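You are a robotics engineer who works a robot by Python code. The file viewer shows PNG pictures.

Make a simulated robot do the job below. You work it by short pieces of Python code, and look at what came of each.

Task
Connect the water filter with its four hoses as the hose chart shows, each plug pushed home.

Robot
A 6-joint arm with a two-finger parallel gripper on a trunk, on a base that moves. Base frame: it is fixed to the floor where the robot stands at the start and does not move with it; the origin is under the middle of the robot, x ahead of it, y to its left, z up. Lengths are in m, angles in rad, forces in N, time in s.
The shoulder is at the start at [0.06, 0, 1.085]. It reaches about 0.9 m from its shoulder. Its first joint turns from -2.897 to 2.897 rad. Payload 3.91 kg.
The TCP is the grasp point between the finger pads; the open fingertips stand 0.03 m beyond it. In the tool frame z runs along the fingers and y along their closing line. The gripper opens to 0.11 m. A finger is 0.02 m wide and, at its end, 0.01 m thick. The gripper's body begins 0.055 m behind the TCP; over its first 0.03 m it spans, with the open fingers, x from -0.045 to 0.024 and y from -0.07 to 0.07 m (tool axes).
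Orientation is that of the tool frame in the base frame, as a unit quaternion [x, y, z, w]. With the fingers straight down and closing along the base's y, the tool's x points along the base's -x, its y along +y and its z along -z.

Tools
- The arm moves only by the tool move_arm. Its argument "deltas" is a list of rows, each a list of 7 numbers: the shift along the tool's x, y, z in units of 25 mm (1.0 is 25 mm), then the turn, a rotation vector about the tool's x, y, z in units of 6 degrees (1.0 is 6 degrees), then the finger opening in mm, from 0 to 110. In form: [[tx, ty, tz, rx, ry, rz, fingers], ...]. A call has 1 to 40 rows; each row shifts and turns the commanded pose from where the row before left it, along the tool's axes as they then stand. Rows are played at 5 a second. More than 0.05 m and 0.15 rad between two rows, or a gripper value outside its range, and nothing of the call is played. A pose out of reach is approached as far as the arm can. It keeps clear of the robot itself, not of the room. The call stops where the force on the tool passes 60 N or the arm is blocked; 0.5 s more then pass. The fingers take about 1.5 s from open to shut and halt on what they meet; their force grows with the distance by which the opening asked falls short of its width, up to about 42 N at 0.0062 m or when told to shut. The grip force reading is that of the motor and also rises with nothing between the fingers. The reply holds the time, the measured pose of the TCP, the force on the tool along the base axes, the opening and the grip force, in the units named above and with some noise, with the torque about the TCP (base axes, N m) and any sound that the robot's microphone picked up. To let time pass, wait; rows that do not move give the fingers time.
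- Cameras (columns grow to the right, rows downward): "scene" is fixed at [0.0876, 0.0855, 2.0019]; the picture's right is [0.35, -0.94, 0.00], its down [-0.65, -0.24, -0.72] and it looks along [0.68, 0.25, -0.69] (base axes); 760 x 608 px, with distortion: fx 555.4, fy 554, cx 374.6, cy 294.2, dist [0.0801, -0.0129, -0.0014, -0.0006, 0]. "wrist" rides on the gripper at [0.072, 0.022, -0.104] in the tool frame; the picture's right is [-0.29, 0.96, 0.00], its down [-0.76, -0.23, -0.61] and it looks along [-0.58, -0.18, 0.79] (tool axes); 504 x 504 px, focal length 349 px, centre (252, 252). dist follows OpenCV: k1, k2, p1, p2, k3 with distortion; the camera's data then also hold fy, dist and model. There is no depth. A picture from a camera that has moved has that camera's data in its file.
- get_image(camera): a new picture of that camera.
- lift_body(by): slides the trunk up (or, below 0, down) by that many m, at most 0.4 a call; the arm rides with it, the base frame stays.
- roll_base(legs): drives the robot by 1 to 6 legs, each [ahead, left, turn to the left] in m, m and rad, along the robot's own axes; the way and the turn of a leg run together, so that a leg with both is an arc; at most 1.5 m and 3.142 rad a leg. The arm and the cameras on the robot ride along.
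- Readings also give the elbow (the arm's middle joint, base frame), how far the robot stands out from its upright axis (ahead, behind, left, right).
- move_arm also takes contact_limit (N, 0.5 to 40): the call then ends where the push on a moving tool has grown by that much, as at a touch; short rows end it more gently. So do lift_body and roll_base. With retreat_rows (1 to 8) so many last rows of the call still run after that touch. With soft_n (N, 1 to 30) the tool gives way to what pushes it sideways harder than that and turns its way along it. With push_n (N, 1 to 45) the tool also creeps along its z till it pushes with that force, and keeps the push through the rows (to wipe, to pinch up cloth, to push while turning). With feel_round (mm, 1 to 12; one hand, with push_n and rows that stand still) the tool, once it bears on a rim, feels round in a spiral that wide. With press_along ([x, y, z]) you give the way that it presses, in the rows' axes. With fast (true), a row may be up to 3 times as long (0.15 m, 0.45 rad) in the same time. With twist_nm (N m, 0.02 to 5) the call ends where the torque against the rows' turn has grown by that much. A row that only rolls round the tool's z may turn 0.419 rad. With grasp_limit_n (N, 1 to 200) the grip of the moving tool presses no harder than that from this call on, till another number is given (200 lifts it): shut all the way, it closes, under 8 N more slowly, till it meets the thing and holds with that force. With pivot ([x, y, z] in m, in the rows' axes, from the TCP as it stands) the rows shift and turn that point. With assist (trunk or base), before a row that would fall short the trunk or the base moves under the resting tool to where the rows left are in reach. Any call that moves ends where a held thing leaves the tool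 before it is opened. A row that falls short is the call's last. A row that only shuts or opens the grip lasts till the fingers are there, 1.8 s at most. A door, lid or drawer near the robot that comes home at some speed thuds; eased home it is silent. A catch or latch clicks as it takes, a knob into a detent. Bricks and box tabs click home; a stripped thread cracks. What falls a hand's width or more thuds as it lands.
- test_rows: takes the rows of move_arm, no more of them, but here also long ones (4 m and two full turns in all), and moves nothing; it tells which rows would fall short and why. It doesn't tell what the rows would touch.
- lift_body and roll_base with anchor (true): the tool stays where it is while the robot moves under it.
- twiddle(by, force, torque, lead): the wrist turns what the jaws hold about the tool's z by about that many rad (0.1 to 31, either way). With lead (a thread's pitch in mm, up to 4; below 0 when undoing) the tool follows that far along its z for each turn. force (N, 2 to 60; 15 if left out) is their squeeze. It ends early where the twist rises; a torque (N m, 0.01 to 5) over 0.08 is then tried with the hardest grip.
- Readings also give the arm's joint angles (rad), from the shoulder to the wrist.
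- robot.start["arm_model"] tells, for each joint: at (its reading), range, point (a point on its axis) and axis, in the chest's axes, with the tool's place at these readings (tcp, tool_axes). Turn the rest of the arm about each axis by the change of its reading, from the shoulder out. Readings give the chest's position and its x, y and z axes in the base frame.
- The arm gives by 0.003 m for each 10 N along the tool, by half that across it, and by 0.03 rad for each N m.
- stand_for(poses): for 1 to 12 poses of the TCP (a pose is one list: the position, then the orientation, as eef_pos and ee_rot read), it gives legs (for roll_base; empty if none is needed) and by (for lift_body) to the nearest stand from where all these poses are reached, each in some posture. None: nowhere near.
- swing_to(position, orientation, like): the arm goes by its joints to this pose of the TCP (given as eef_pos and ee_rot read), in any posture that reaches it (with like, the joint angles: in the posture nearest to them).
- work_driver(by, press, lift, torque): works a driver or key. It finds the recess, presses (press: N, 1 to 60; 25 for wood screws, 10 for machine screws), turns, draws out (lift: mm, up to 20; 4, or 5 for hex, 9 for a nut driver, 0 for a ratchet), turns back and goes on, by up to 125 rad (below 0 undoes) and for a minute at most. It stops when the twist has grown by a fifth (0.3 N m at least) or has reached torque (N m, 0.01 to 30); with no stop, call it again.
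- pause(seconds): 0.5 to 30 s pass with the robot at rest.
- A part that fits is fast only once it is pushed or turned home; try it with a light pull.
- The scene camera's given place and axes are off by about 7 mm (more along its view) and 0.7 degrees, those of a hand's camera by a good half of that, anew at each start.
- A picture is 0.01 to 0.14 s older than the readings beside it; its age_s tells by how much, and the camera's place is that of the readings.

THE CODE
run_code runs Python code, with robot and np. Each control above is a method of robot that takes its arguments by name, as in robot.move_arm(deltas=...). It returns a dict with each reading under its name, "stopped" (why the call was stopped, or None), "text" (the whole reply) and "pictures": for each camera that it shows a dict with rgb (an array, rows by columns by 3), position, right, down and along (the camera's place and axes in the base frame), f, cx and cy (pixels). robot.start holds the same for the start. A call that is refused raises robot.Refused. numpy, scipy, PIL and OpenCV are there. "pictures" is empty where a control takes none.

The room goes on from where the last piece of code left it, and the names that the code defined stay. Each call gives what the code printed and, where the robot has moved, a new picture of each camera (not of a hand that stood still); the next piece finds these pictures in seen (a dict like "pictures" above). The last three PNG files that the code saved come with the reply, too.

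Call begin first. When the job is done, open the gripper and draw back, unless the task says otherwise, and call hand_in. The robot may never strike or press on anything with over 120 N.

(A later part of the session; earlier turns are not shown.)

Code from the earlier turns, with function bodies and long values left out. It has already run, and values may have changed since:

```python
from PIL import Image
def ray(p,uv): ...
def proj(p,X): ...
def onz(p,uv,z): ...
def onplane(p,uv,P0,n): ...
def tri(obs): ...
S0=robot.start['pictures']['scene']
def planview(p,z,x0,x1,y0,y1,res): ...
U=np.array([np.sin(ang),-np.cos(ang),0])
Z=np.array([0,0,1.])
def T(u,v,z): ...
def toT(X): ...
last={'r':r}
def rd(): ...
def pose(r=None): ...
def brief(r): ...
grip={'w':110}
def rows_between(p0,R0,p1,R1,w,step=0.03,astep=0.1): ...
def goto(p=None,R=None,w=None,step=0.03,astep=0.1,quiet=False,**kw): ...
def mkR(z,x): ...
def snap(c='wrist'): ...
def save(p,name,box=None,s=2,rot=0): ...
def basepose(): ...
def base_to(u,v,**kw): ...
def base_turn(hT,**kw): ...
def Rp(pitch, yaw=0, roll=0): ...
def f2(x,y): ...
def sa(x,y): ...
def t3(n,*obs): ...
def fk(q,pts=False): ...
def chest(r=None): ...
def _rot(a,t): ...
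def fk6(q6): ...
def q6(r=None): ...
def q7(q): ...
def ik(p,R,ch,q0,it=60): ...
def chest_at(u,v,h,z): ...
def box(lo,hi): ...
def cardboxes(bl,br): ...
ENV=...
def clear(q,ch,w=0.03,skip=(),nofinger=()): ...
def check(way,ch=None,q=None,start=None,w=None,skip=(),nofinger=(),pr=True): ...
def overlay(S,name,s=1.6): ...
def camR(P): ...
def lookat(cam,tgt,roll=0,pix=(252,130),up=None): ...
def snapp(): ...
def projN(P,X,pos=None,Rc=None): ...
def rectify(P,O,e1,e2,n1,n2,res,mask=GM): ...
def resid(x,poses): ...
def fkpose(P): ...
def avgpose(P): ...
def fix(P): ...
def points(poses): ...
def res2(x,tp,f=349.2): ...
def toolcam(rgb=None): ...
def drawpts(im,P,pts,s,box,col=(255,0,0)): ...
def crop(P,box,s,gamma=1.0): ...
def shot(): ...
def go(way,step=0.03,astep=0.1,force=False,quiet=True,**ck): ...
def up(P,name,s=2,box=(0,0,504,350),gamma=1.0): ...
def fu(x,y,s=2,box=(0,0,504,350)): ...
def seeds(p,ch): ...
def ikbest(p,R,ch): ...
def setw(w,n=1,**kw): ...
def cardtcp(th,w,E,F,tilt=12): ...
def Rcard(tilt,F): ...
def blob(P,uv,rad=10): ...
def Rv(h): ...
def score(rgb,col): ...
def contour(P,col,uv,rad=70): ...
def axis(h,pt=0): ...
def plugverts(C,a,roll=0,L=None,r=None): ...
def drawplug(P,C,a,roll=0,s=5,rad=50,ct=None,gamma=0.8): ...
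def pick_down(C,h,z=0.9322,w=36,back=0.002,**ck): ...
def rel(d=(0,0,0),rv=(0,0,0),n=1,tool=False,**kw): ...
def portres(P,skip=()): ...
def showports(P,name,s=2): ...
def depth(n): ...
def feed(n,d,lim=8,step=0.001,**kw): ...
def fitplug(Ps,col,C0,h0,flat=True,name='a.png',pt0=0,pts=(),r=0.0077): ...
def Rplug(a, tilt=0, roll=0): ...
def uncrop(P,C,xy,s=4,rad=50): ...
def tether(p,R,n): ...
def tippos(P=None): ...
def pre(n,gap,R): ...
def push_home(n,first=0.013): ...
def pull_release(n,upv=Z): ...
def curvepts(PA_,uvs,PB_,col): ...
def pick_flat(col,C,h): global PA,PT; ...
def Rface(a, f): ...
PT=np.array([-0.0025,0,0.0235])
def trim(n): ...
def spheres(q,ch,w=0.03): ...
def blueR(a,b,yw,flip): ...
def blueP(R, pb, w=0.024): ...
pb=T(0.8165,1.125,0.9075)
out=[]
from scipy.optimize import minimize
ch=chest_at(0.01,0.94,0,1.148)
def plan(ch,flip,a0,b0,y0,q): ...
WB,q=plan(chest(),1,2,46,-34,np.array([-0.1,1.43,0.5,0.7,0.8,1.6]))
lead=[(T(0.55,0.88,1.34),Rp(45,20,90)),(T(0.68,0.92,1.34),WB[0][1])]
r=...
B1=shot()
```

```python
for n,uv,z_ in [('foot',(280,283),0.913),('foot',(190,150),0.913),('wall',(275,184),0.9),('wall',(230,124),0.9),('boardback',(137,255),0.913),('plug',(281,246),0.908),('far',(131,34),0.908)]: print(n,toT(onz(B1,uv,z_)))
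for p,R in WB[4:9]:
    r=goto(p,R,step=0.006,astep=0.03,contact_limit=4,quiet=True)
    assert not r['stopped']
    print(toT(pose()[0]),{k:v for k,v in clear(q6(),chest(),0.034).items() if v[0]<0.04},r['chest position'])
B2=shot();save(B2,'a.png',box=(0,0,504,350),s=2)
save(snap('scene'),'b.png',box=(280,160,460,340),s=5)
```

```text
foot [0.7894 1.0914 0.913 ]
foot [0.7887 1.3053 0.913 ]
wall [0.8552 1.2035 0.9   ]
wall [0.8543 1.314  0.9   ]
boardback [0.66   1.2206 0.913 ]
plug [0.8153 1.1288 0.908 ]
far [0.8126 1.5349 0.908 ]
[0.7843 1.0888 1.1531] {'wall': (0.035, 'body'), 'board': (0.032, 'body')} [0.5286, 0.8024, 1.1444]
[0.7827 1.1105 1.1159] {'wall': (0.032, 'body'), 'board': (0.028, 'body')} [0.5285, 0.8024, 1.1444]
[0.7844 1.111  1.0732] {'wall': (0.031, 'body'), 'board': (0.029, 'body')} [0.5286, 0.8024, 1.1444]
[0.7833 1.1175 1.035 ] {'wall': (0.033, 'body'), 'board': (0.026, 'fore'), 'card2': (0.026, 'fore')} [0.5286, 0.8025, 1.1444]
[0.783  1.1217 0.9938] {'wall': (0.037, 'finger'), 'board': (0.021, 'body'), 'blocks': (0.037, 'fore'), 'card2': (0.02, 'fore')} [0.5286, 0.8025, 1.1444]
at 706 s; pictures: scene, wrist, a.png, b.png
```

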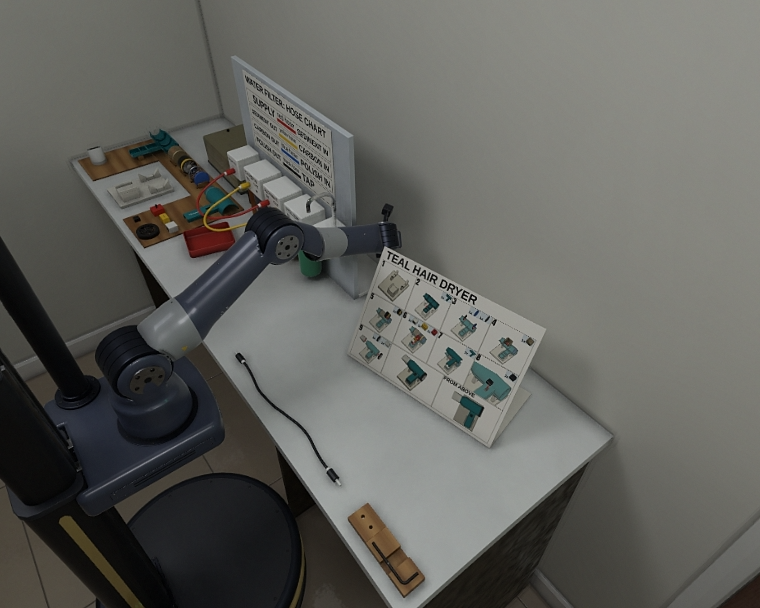

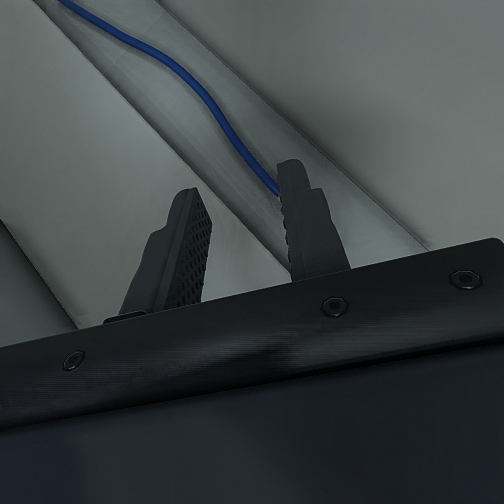

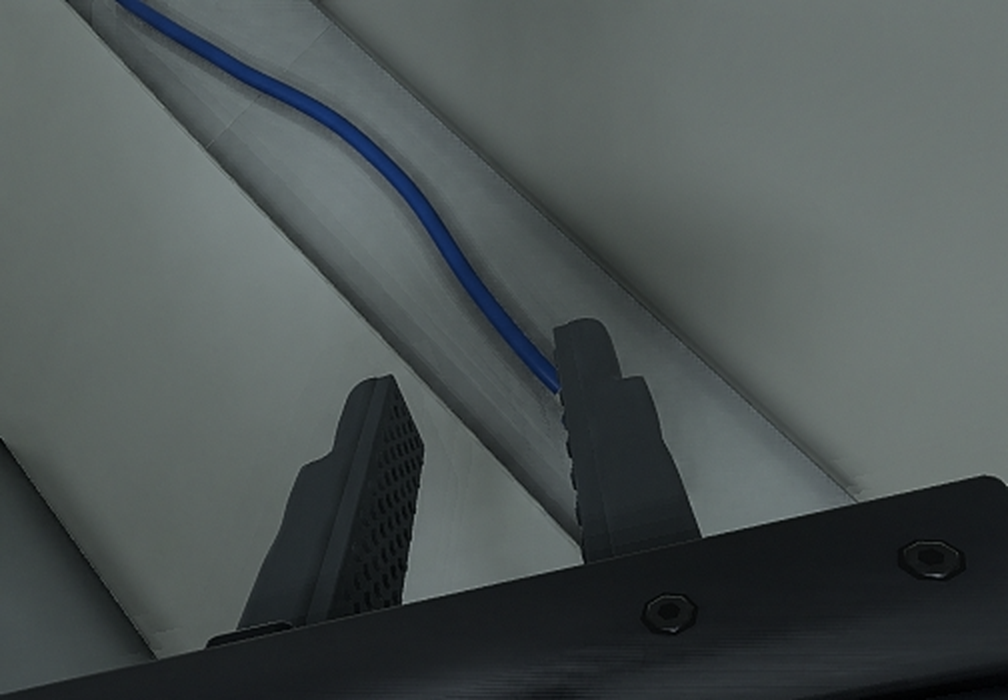

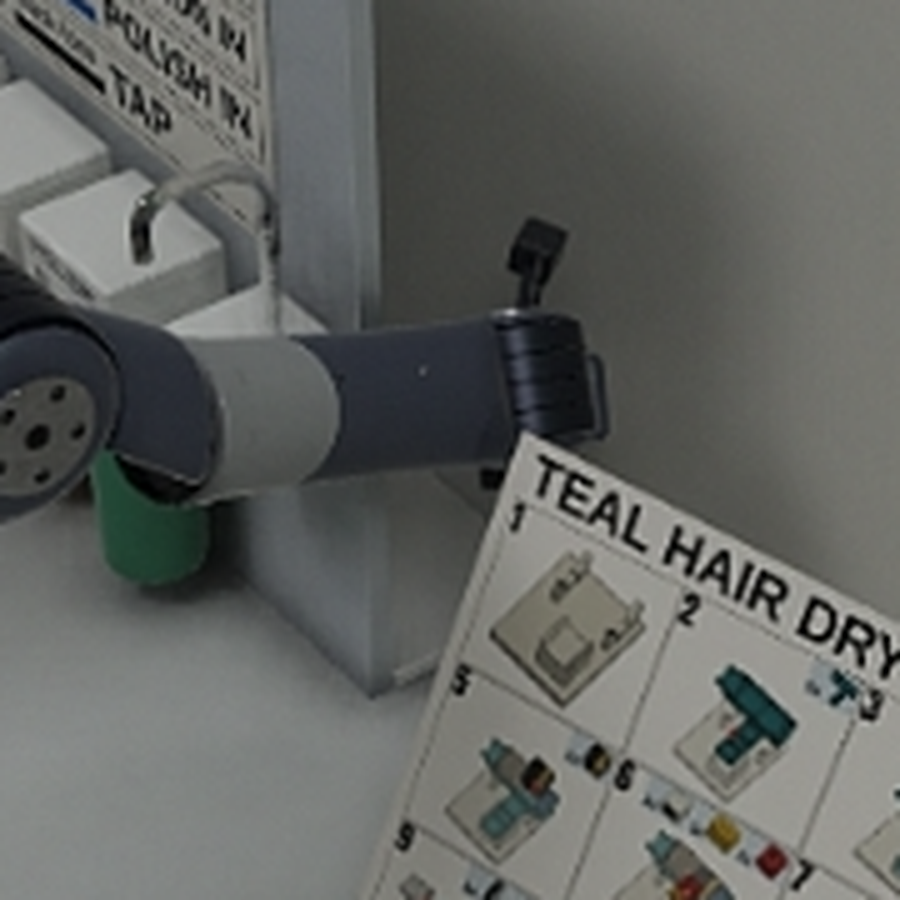

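```python
for z_ in (0.908,0.913): print(z_,toT(onz(B2,(280,263),z_)),toT(onz(B2,(104,74),z_)),toT(onz(B1,(280,283),z_)))
ENV['board'][1]=box([0.66,1.050,0.9],[0.789,1.61,0.913])
p,R=WB[9];r=goto(p+0.002*U,R,step=0.005,astep=0.03,contact_limit=4)
B3=shot();save(B3,'a.png',box=(130,100,380,320),s=4)
print({k:v for k,v in clear(q6(),chest(),0.034).items() if v[0]<0.04})
C,a,h=fitplug([B3],'blue',T(0.8155,1.129,0.908),-88,name='b.png')
```

```text
0.908 [0.7855 1.1171 0.908 ] [0.785  1.3067 0.908 ] [0.7895 1.0922 0.908 ]
0.913 [0.7855 1.1163 0.913 ] [0.785  1.3013 0.913 ] [0.7894 1.0914 0.913 ]
stop None | T [0.8078 1.1093 0.9548] z [ 0.4216  0.5859 -0.6921] x [0.3651 0.5889 0.721 ] | F [-0.  -0.4 -0.7] w 0.0336 g 0.1 q [-0.052, 1.365, 0.0, 0.583, 0.869, 0.833, 1.703]
{'table': (0.028, 'finger'), 'wall': (0.012, 'finger'), 'board': (0.018, 'finger'), 'card2': (0.018, 'fore')}
plug blue [0.8162 1.1283 0.908 ] head -90.0 pitch 0.0 roll 10 r 0.0074 rms 0.35
at 709 s; pictures: scene, wrist, a.png, b.png
```

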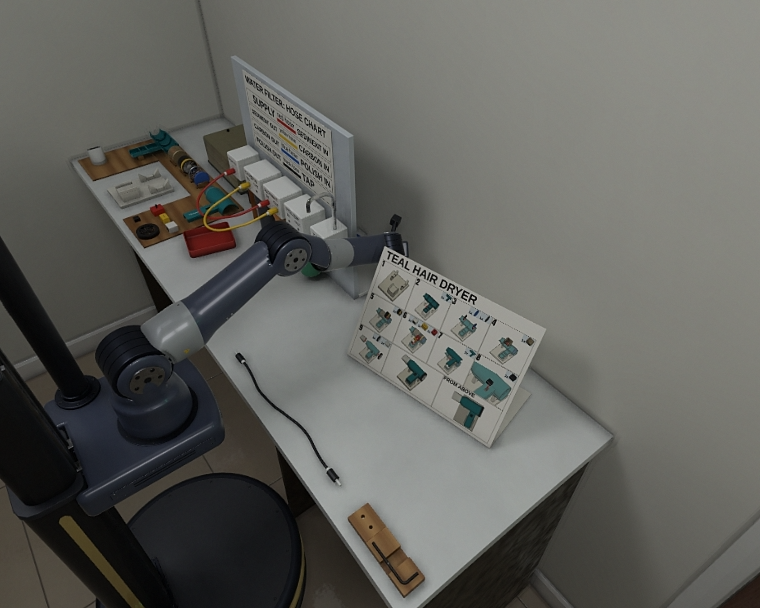

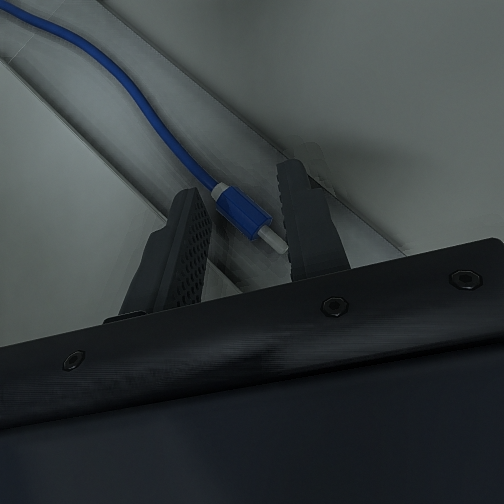

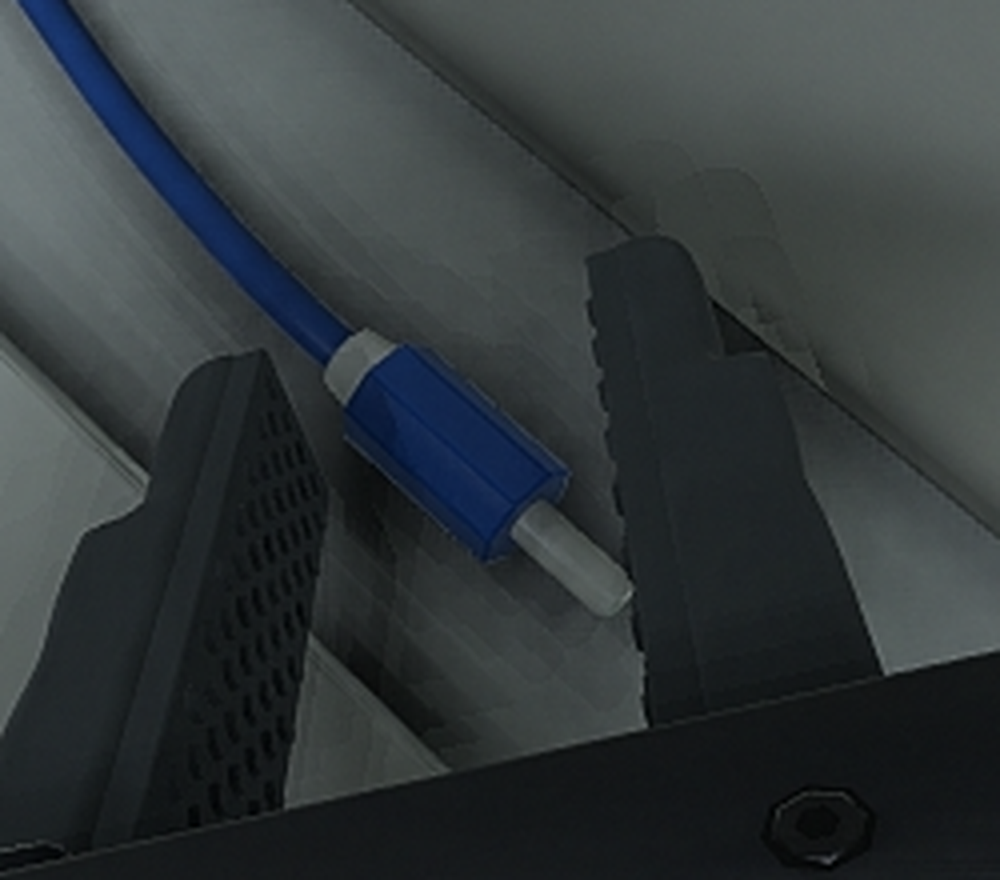

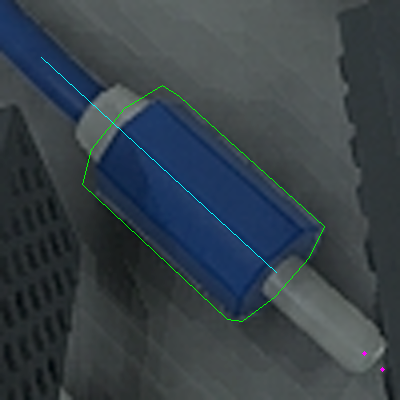

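```python
pgb,Rgb=WB[10]
print(toT(pgb))
r=goto(T(0.8085,1.113,0.94),Rgb,w=32,step=0.003,contact_limit=3)
r=goto(T(0.8085,1.113,0.926),Rgb,step=0.001,contact_limit=3)
B4=shot();save(B4,'a.png',box=(130,100,380,320),s=4)
print({k:v for k,v in clear(q6(),chest(),0.032).items() if v[0]<0.04});p,R=B4['tp'];print(R.T@(C-p))
```

```text
[0.8057 1.1103 0.9293]
stop None | T [0.809  1.1127 0.9396] z [ 0.4248  0.5826 -0.6929] x [0.3662 0.5894 0.7201] | F [-0.6 -0.5 -0.4] w 0.0325 g 0.1 q [-0.058, 1.396, 0.0, 0.562, 0.874, 0.822, 1.698]
stop stopped in row 14: the force on the tool changed by as much as was asked; the commanded pose now lies on the row's line, as far along as the tool got | T [0.8092 1.1137 0.9286] z [ 0.4216  0.5859 -0.6921] x [0.3651 0.5889 0.721 ] | F [-0.3  1.   0.6] w 0.0325 g 0.4 q [-0.059, 1.417, 0.0, 0.552, 0.883, 0.815, 1.686]
{'table': (0.002, 'finger'), 'wall': (0.012, 'finger'), 'board': (0.0, 'finger'), 'blocks': (0.037, 'fore'), 'card2': (0.025, 'fore')}
[-0.0031 -0.0033  0.0263]
at 714 s; pictures: scene, wrist, a.png
```

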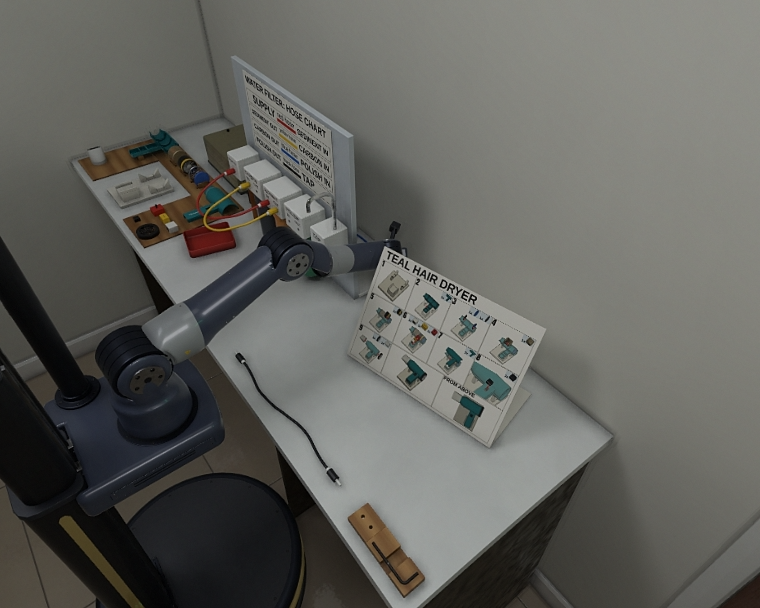

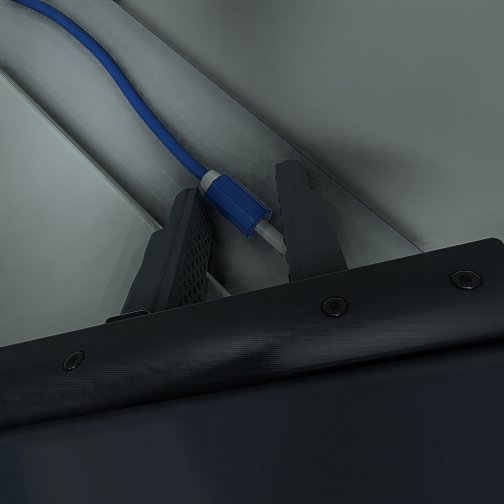

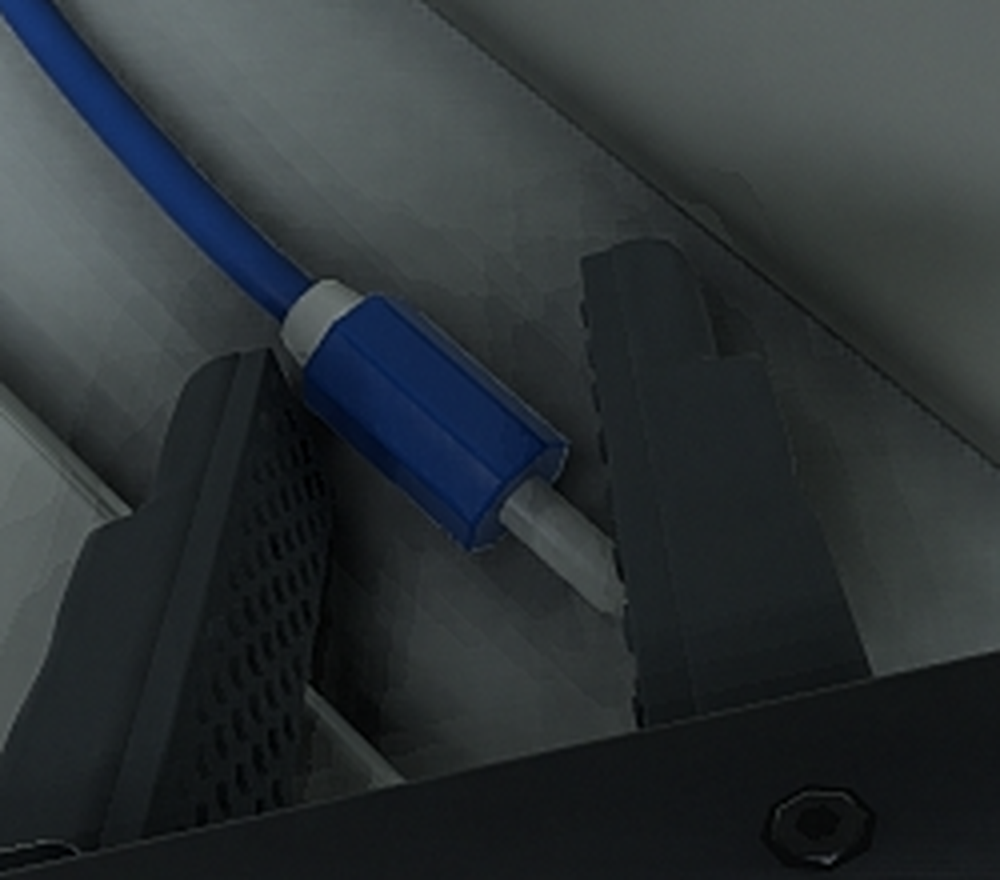

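```python
for w in (26,22,18,14): r=robot.move_arm(deltas=[[0,0,0,0,0,0,w]]*2)
setw(0,3)
B5=shot()
rel([0,0,0.015],n=5,contact_limit=5)
B6=shot()
Image.fromarray(np.hstack([crop(P,(150,110,330,300),4,0.6) for P in (B5,B6)])).save('a.png')
```

```text
stop None | T [0.809  1.1138 0.9282] z [ 0.4171  0.5841 -0.6963] x [0.3688 0.5914 0.7171] | F [-0.1  0.4  0.8] w 0.0146 g 42.0 q [-0.058, 1.422, 0.0, 0.541, 0.874, 0.826, 1.695]
stop None | T [0.8083 1.1126 0.9436] z [ 0.4171  0.5841 -0.6963] x [0.3688 0.5914 0.7171] | F [ 0.4 -0.2 -0.4] w 0.0146 g 42.2 q [-0.059, 1.391, 0.0, 0.557, 0.864, 0.834, 1.71]
at 729 s; pictures: scene, wrist, a.png
```

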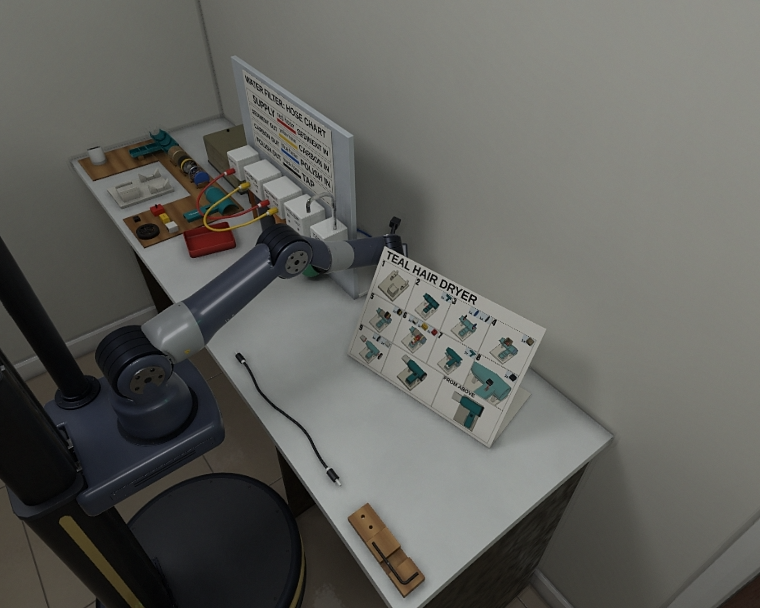

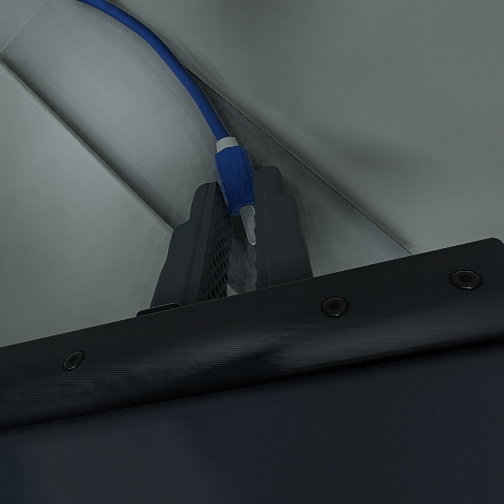

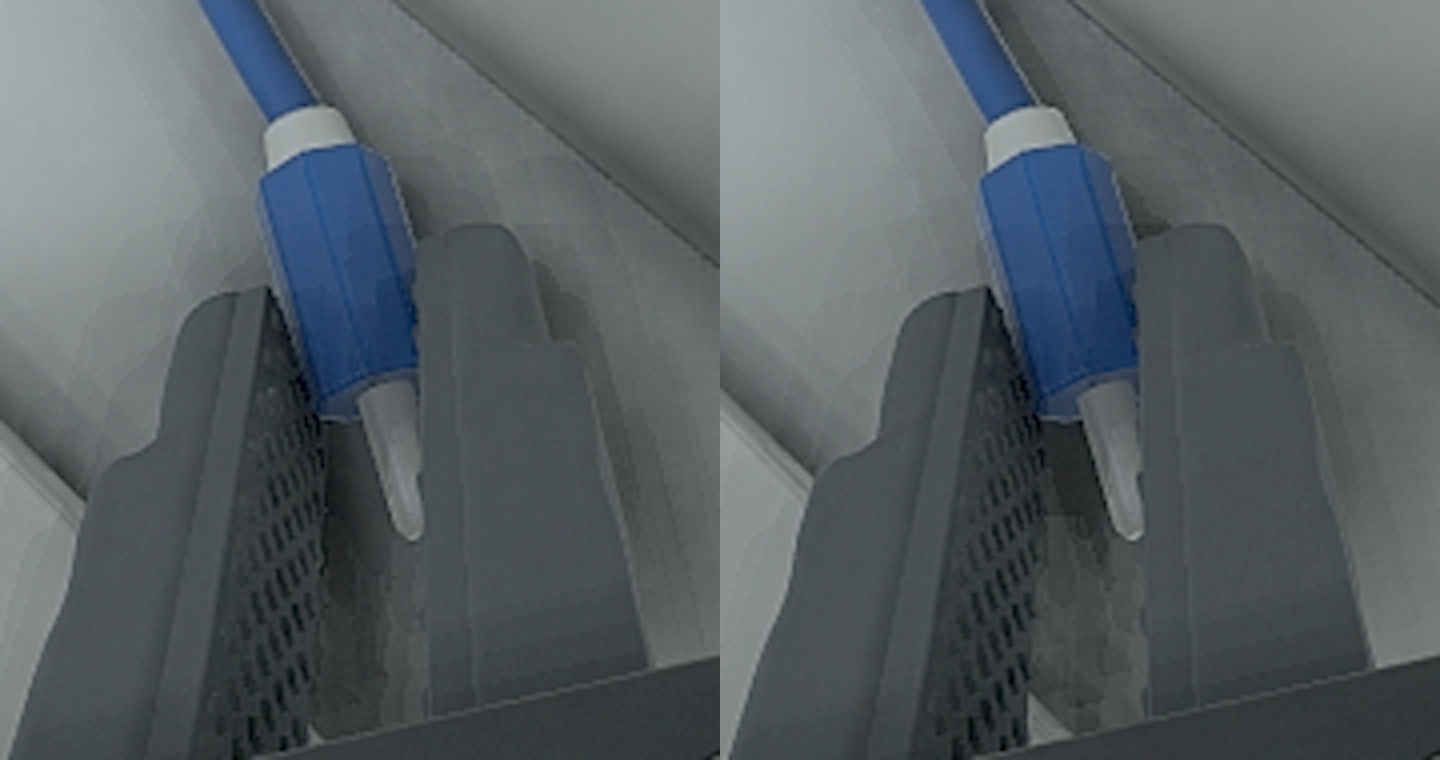

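```python
ims=[]
for k in range(9,-1,-1):
    p,R=WB[k];r=goto(p,R,step=0.006,astep=0.03,contact_limit=5,quiet=True)
    assert not r['stopped']
    if k in (6,3,0): ims.append(crop(snap(),(0,0,504,350),1,0.7));print(k,r['gripper_width'],r['force'])
Image.fromarray(np.hstack(ims)).save('a.png')
save(snap('scene'),'b.png',box=(280,100,480,320),s=4)
```

```text
6 0.0145 [0.3, -0.7, -1.3]
3 0.0144 [-1.2, 1.3, -0.1]
0 0.0144 [0.3, 0.2, -0.2]
at 756 s; pictures: scene, wrist, a.png, b.png
```

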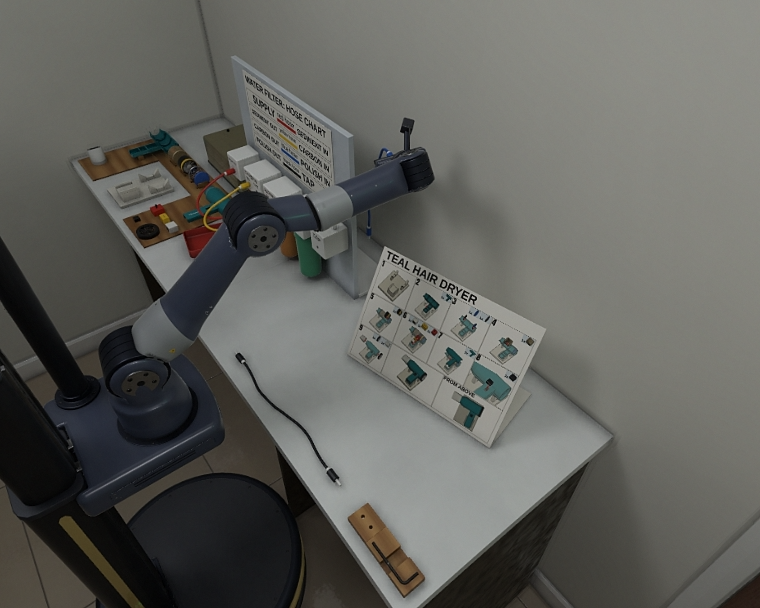

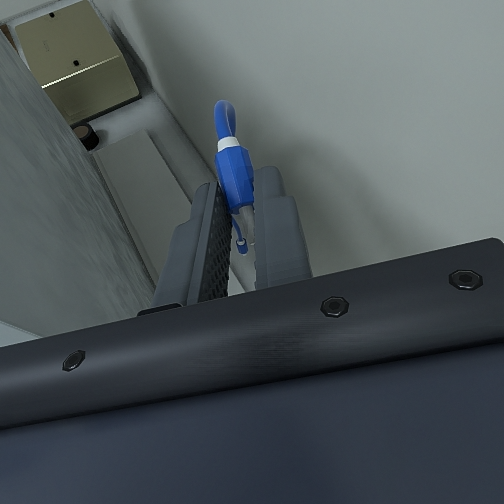

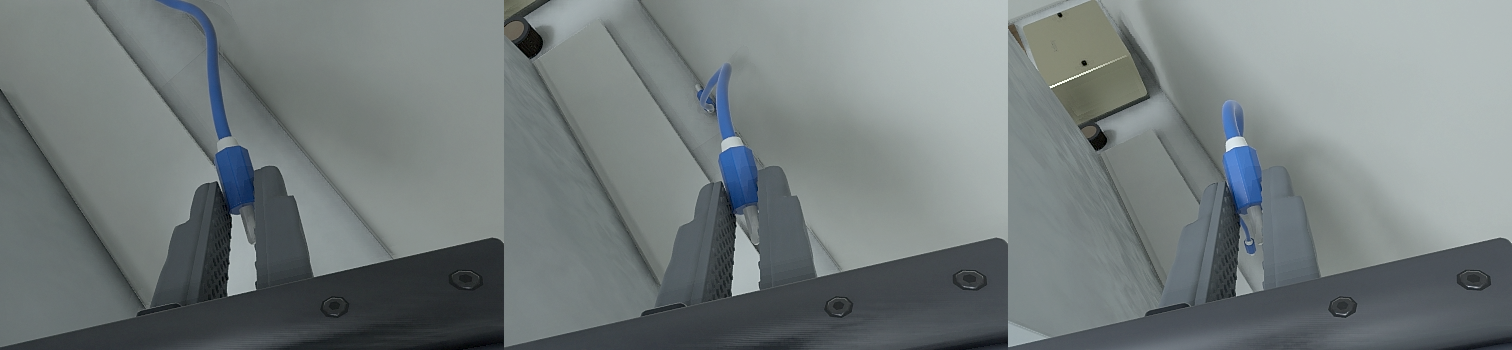

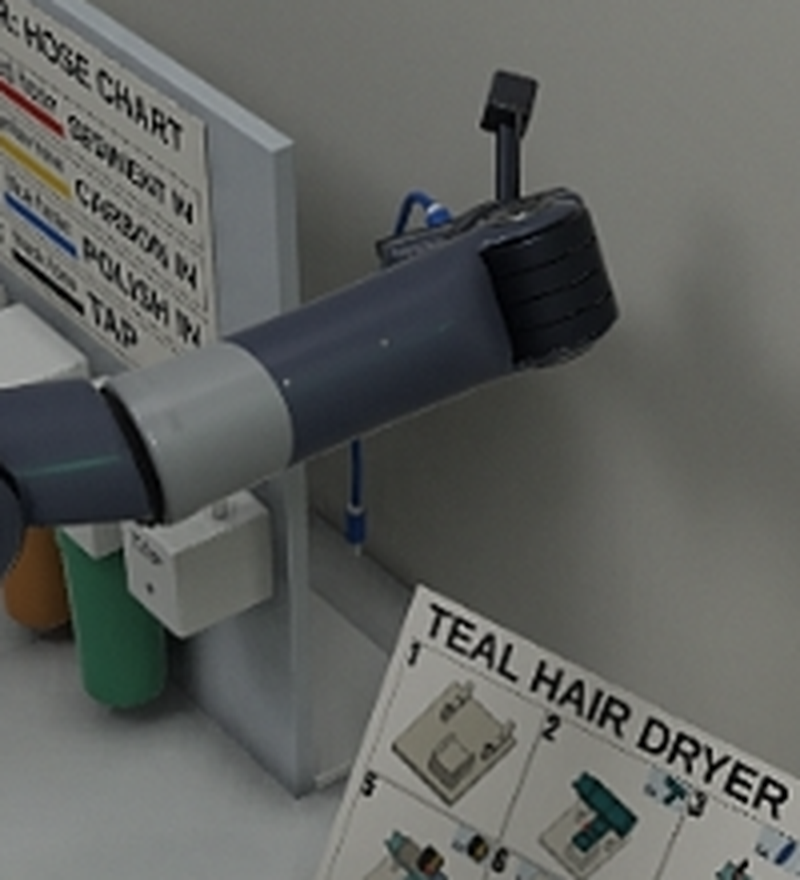

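```python
Sa=snap('scene');B7=shot()
t3('tail',(Sa,(369,231)),(B7,(242,245)))
p,R=pose();print(toT(p),toT(R[:,2]))
go([(T(0.70,0.93,1.325),R),(T(0.68,0.85,1.325),R)],step=0.008)
r=robot.pause(seconds=2);last['r']=r
Sa=snap('scene');B7=shot();save(B7,'a.png',box=(0,0,504,350),s=2)
```

```text
tail [0.8109 1.1935 0.9903] [0.0036, 0.0036]
[0.76   1.0256 1.3154] [ 0.4075  0.8108 -0.4201]
stop None | T [0.6819 0.8482 1.3246] z [ 0.4081  0.8113 -0.4186] x [0.0228 0.4493 0.8931] | F [ 0.7  0.1 -0.4] w 0.0144 g 41.7 q [0.475, 0.871, 0.0, 0.586, 1.141, 1.634, 1.484]
at 766 s; pictures: scene, wrist, a.png
```

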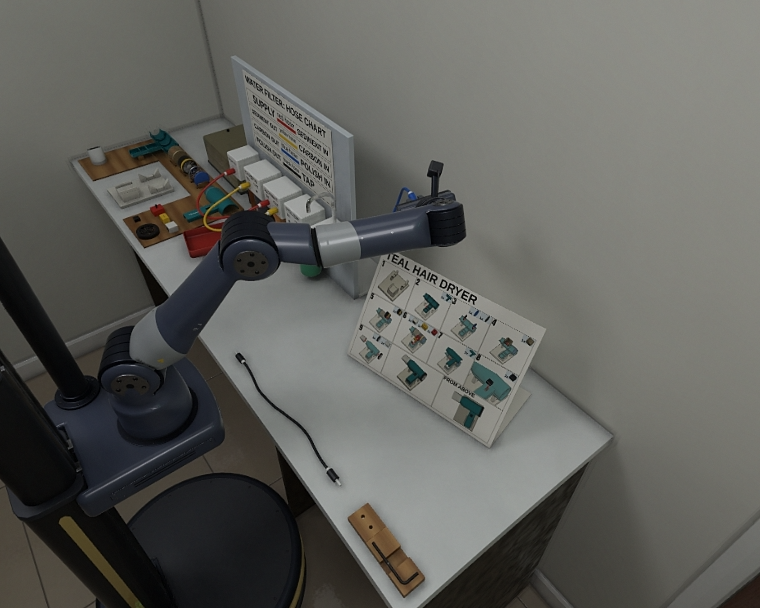

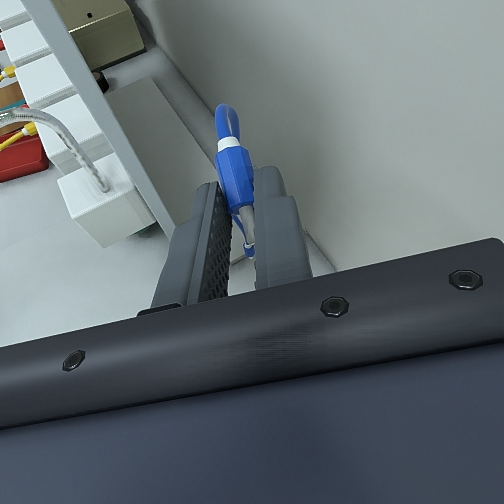

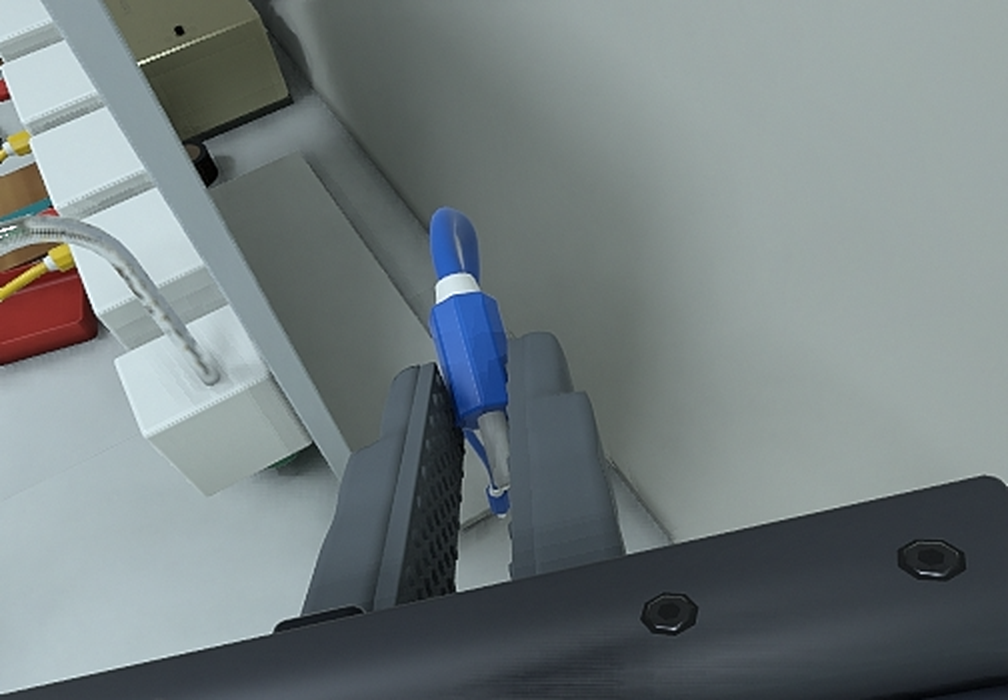

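```python
print(toT(onz(B7,(249,250),1.0)))
go([(T(0.66,0.83,1.325),R),(T(0.50,0.83,1.325),R)],step=0.008)
r=base_to(-0.12,0.96);brief(r)
r=base_to(-0.12,0.80,anchor=True);brief(r)
Rl=blueR(0,46,0,1)
p,R=pose()
way=[(T(0.42,0.84,1.30),blueR(0,55,-5,1)),(T(0.425,0.82,1.24),blueR(0,52,0,1)),(T(0.43,0.76,1.13),Rl),(T(0.43,0.70,1.02),Rl),(T(0.43,0.66,0.95),Rl),(T(0.43,0.66,0.93),Rl)]
check(way,nofinger=('table',))
```

```text
[0.7364 1.0083 1.    ]
stop None | T [0.4955 0.8307 1.3251] z [ 0.4095  0.8105 -0.4189] x [0.022  0.4502 0.8926] | F [-0.1 -0.9 -0.3] w 0.0143 g 42.0 q [0.702, 0.431, 0.0, 1.279, 1.103, 1.73, 1.155]
base [-0.125  0.958 -0.004] None
stop None | T [0.3668 0.8327 1.3253] z [ 0.4036  0.8118 -0.422 ] x [0.0224 0.4524 0.8916] | F [-0.6  0.1 -0.3] w 0.0143 g 42.2 q [0.702, 0.433, 0.0, 1.278, 1.101, 1.73, 1.157]
base [-0.116  0.804 -0.005] None
stop None | T [0.368  0.8336 1.3252] z [ 0.4036  0.8118 -0.422 ] x [0.0224 0.4524 0.8916] | F [ 0.   0.5 -0.1] w 0.0143 g 42.0 q [0.375, 0.201, 0.0, 1.569, 1.155, 1.414, 1.241]
  -> [0.42 0.84 1.3 ] err 0.0000 dq 0.07 q5min 1.45 [0.27 0.5  1.16 0.94 1.67 1.39] {}
  -> [0.425 0.82  1.24 ] err 0.0000 dq 0.04 q5min 1.67 [0.29 0.6  1.18 0.86 1.67 1.23] {}
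  -> [0.43 0.76 1.13] err 0.0000 dq 0.03 q5min 1.54 [0.37 0.75 1.23 0.73 1.54 1.03] {}
  -> [0.43 0.7  1.02] err 0.0000 dq 0.03 q5min 1.46 [0.47 0.98 1.18 0.7  1.46 0.84] {}
  -> [0.43 0.66 0.95] err 0.0000 dq 0.04 q5min 1.44 [0.53 1.15 1.08 0.67 1.44 0.76] {}
  -> [0.43 0.66 0.93] err 0.0001 dq 0.02 q5min 1.41 [0.53 1.19 1.07 0.68 1.41 0.74] {'table': (0.037, 'body'), 'hexblock': (0.046, 'body')}
at 779 s; pictures: scene, wrist
```

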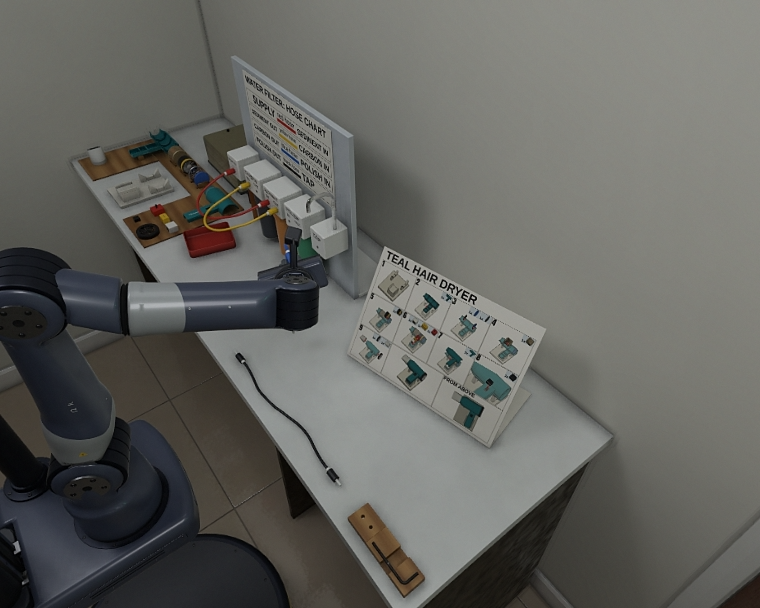

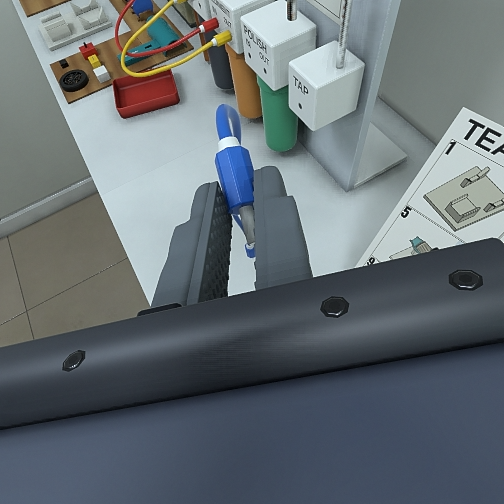

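```python
way=[(T(0.42,0.90,1.32),blueR(0,50,0,1)),(T(0.425,0.89,1.28),Rl),(T(0.43,0.80,1.225),Rl),(T(0.43,0.71,1.12),Rl),(T(0.43,0.65,1.02),Rl),(T(0.43,0.615,0.945),Rl)]
ims=[]
for k,w in enumerate(way):
    go([w],step=0.01,astep=0.04,nofinger=('table',))
    if k in (1,2,5): ims.append(crop(snap(),(0,0,504,350),1,0.8))
Image.fromarray(np.hstack(ims)).save('a.png')
r=goto(T(0.43,0.613,0.924),Rl,step=0.002,contact_limit=3)
B8=shot();save(B8,'b.png',box=(0,0,504,350),s=2)
```

```text
stop None | T [0.4201 0.8995 1.319 ] z [ 0.0042  0.7645 -0.6446] x [-0.0012  0.6446  0.7645] | F [-0.  -0.4 -0.9] w 0.0143 g 42.1 q [0.122, 0.483, 0.0, 1.084, 0.867, 1.665, 1.489]
stop None | T [0.4236 0.889  1.2802] z [-0.0007  0.7201 -0.6938] x [0.002  0.6938 0.7201] | F [-0.4  0.5  0.4] w 0.0143 g 41.9 q [0.122, 0.508, 0.0, 1.136, 0.799, 1.611, 1.431]
stop None | T [0.4313 0.8025 1.2249] z [-0.0023  0.7207 -0.6932] x [0.0027 0.6932 0.7207] | F [ 0.3  0.2 -0.9] w 0.0143 g 41.7 q [0.293, 0.614, 0.0, 1.145, 0.764, 1.649, 1.23]
stop None | T [0.4292 0.7095 1.1197] z [-0.0023  0.7207 -0.6932] x [0.0027 0.6932 0.7207] | F [ 0.6 -0.8 -0.7] w 0.0143 g 42.1 q [0.457, 0.812, 0.0, 1.148, 0.703, 1.607, 0.979]
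stop None | T [0.4307 0.6484 1.0195] z [ 0.0063  0.718  -0.696 ] x [-0.0018  0.696   0.7181] | F [-0.1  0.4  0. ] w 0.0143 g 42.2 q [0.548, 1.03, 0.0, 1.066, 0.66, 1.545, 0.824]
stop None | T [0.4313 0.6171 0.9467] z [-0.0026  0.7194 -0.6946] x [-0.0069  0.6946  0.7194] | F [-0.5 -0.8 -0.8] w 0.0143 g 42.0 q [0.595, 1.206, 0.0, 0.96, 0.634, 1.52, 0.745]
stop stopped in row 12: the force on the tool changed by as much as was asked; the commanded pose now lies on the row's line, as far along as the tool got | T [0.4308 0.6128 0.9285] z [ 0.0034  0.72   -0.694 ] x [0.0003 0.694  0.72  ] | F [-0.2 -0.8 -0.3] w 0.0143 g 42.5 q [0.6, 1.241, 0.0, 0.948, 0.635, 1.501, 0.735]
at 799 s; pictures: scene, wrist, a.png, b.png
```

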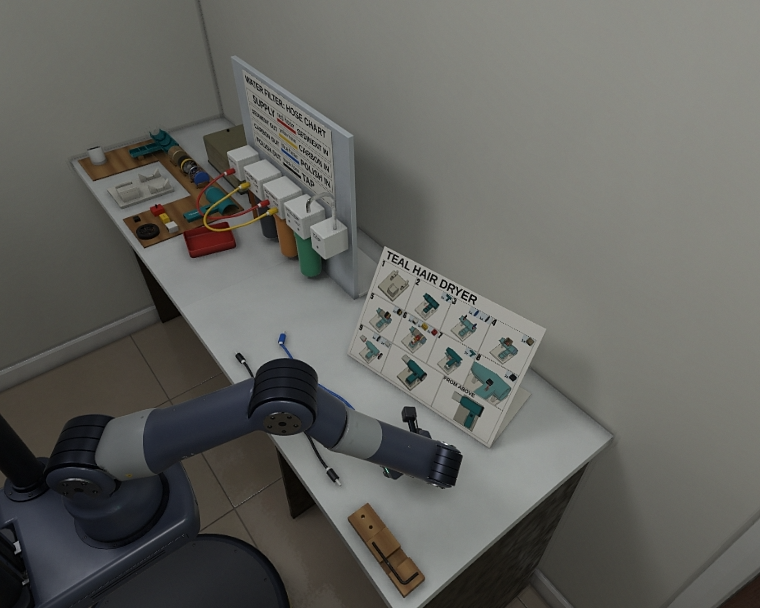

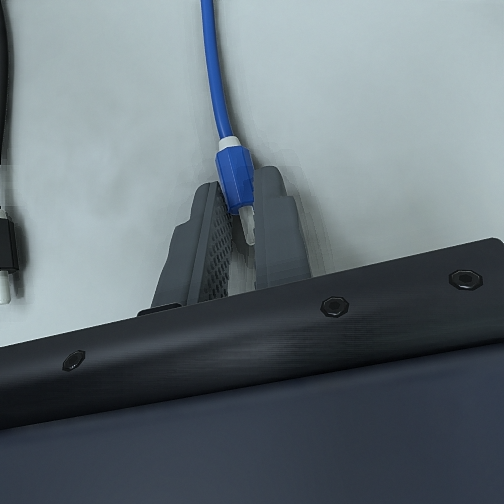

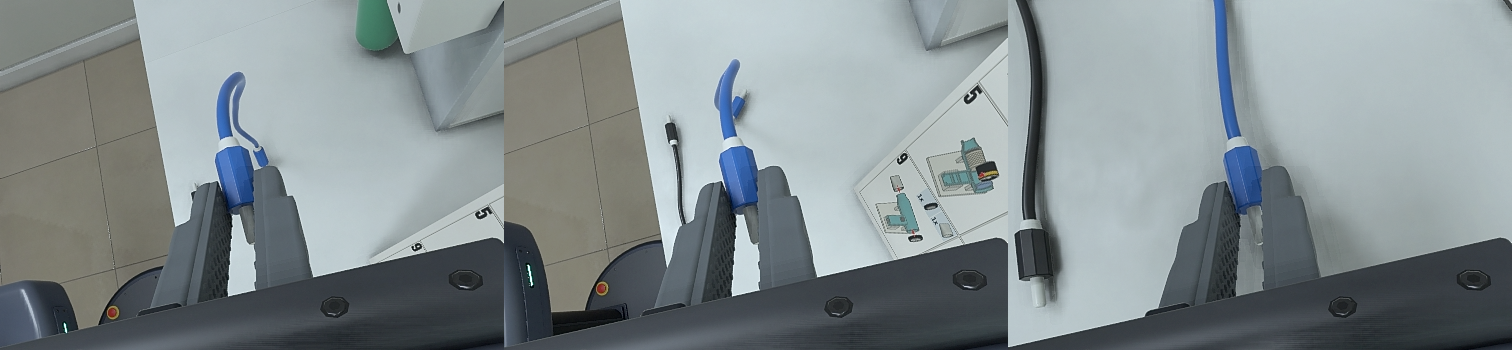

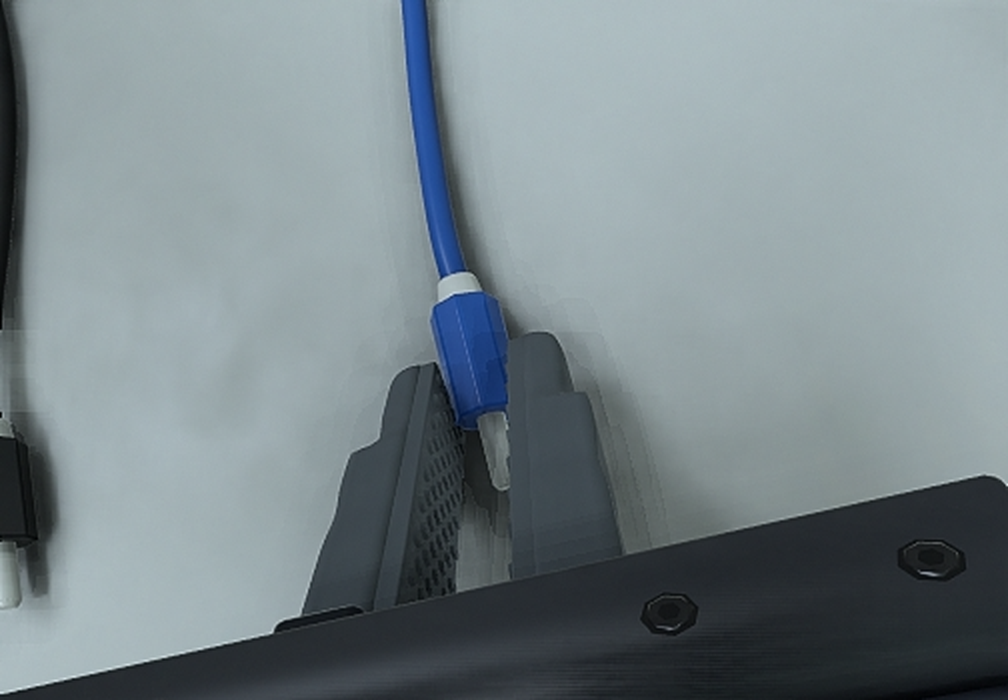

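```python
setw(40,2);rel([0,0,0.06],n=4)
C0=onz(S0,(282,340),0.908);print(toT(C0))
grip['w']=110
go([(T(0.40,0.75,1.12),Rv(90)),(C0+T(-0.0,0,0.10),Rv(85))]);G1=shot();up(G1,'b.png')
C,a,h=fitplug([G1],'blue',C0,80)
```

```text
stop None | T [0.4307 0.6127 0.9281] z [ 0.0034  0.72   -0.694 ] x [0.0003 0.694  0.72  ] | F [-0.7  0.6 -0.5] w 0.0401 g 0.0 q [0.6, 1.243, 0.0, 0.946, 0.635, 1.501, 0.735]
stop None | T [0.4306 0.6129 0.9898] z [ 0.0013  0.719  -0.695 ] x [0.0022 0.695  0.719 ] | F [0.3 0.5 0. ] w 0.0401 g 0.0 q [0.602, 1.129, 0.0, 0.969, 0.632, 1.574, 0.789]
[0.4156 1.0372 0.908 ]
  -> [0.4  0.75 1.12] err 0.4797 dq 0.10 q5min 0.75 [0.11 0.53 1.41 0.   1.2  3.  ] {}
  -> [0.416 1.037 1.008] err 0.6783 dq 0.03 q5min 1.04 [-0.47  0.85  1.25 -0.    1.04  3.  ] {}
Traceback (most recent call last):
  File "code91", line 5, in <module>
    go([(T(0.40,0.75,1.12),Rv(90)),(C0+T(-0.0,0,0.10),Rv(85))]);G1=shot();up(G1,'b.png')
    ~~^^^^^^^^^^^^^^^^^^^^^^^^^^^^^^^^^^^^^^^^^^^^^^^^^^^^^^^^^
  File "code25", line 8, in go
    check(way,**ck);raise RuntimeError('path not clear')
                    ^^^^^^^^^^^^^^^^^^^^^^^^^^^^^^^^^^^^
RuntimeError: path not clear
at 801 s; pictures: scene, wrist
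```

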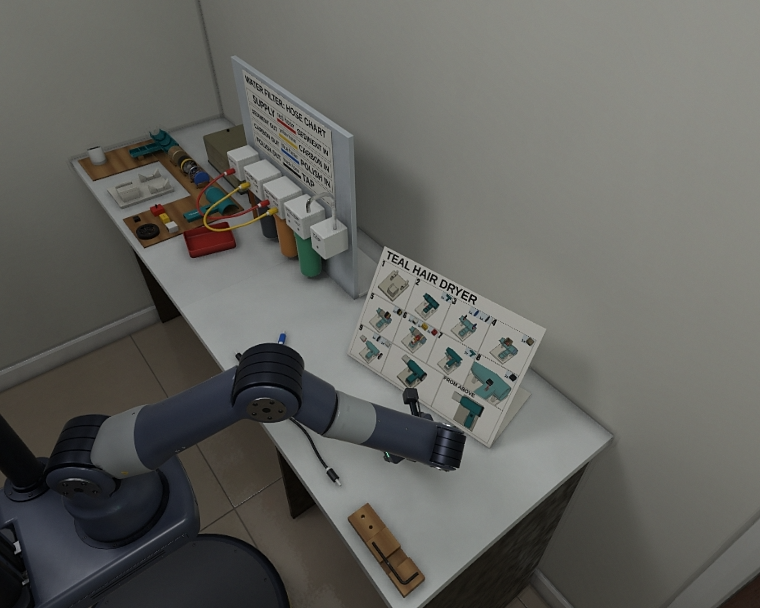

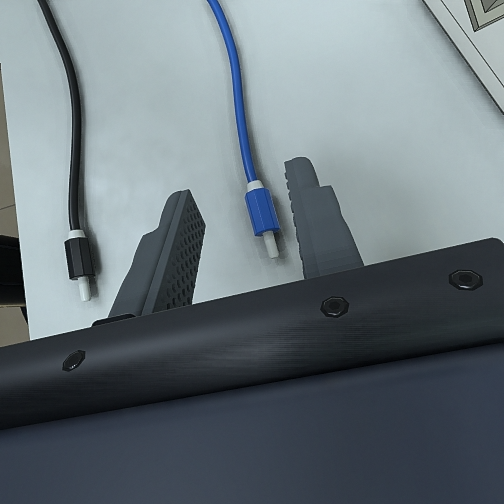

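```python
Gs=shot();C0=onz(Gs,(261,208),0.908);print(toT(C0))
grip['w']=110
go([(T(0.43,0.635,1.02),Rv(-90))],astep=0.06);G1=shot()
C,a,h=fitplug([G1],'blue',C0,-90,name='b.png')
Gb=pick_flat('blue',C,h);print(PT)
```

```text
[0.43   0.6431 0.908 ]
stop None | T [0.431  0.635  1.0193] z [-0.0037 -0.0026 -1.    ] x [-0.0043  1.     -0.0025] | F [-0.2  0.1  0. ] w 0.1095 g 0.1 q [0.326, 0.799, 0.0, 1.302, -0.002, 1.042, 1.236]
plug blue [0.4293 0.6399 0.908 ] head -87.9 pitch 0.0 roll 24 r 0.0071 rms 0.44
stop None | T [0.4279 0.6424 0.9658] z [ 0.0046  0.0044 -1.    ] x [-0.0338  0.9994  0.0042] | F [ 0.3  0.1 -0.5] w 0.0357 g 0.1 q [0.318, 0.881, 0.0, 1.347, 0.003, 0.911, 1.213]
stop None | T [0.4289 0.6426 0.9314] z [-0.0046 -0.0044 -1.    ] x [-0.0348  0.9994 -0.0042] | F [0.1 0.4 0. ] w 0.0357 g 0.1 q [0.312, 0.948, 0.0, 1.34, -0.009, 0.853, 1.223]
plug blue [0.429  0.6415 0.908 ] head -87.9 pitch 0.0 roll 20 r 0.0071 rms 0.46
plug in tool [-0.0006  0.0008  0.0238] [-1.      0.0019  0.0047]
stop None | T [0.4305 0.643  0.9311] z [-0.0046 -0.0044 -1.    ] x [-0.0348  0.9994 -0.0042] | F [-0.2  0.9 -0.4] w 0.0357 g 0.0 q [0.311, 0.951, 0.0, 1.337, -0.009, 0.853, 1.227]
plug blue [0.4297 0.641  0.908 ] head -87.7 pitch 0.0 roll 21 r 0.0072 rms 0.43
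plug in tool [-0.0017 -0.0007  0.0234] [-1.      0.0063  0.005 ]
stop None | T [0.4301 0.6431 0.9335] z [-0.009  -0.0043 -0.9999] x [-0.0348  0.9994 -0.004 ] | F [-0.2 -0.6 -0.2] w 0.0142 g 37.3 q [0.311, 0.951, 0.0, 1.335, -0.01, 0.86, 1.229]
stop None | T [0.4285 0.643  0.9616] z [-0.009  -0.0043 -0.9999] x [-0.0348  0.9994 -0.004 ] | F [0.  0.1 0.2] w 0.0142 g 37.4 q [0.309, 0.894, 0.0, 1.333, -0.01, 0.92, 1.229]
[-0.0017  0.      0.0234]
at 817 s; pictures: scene, wrist, b.png, a.png
```

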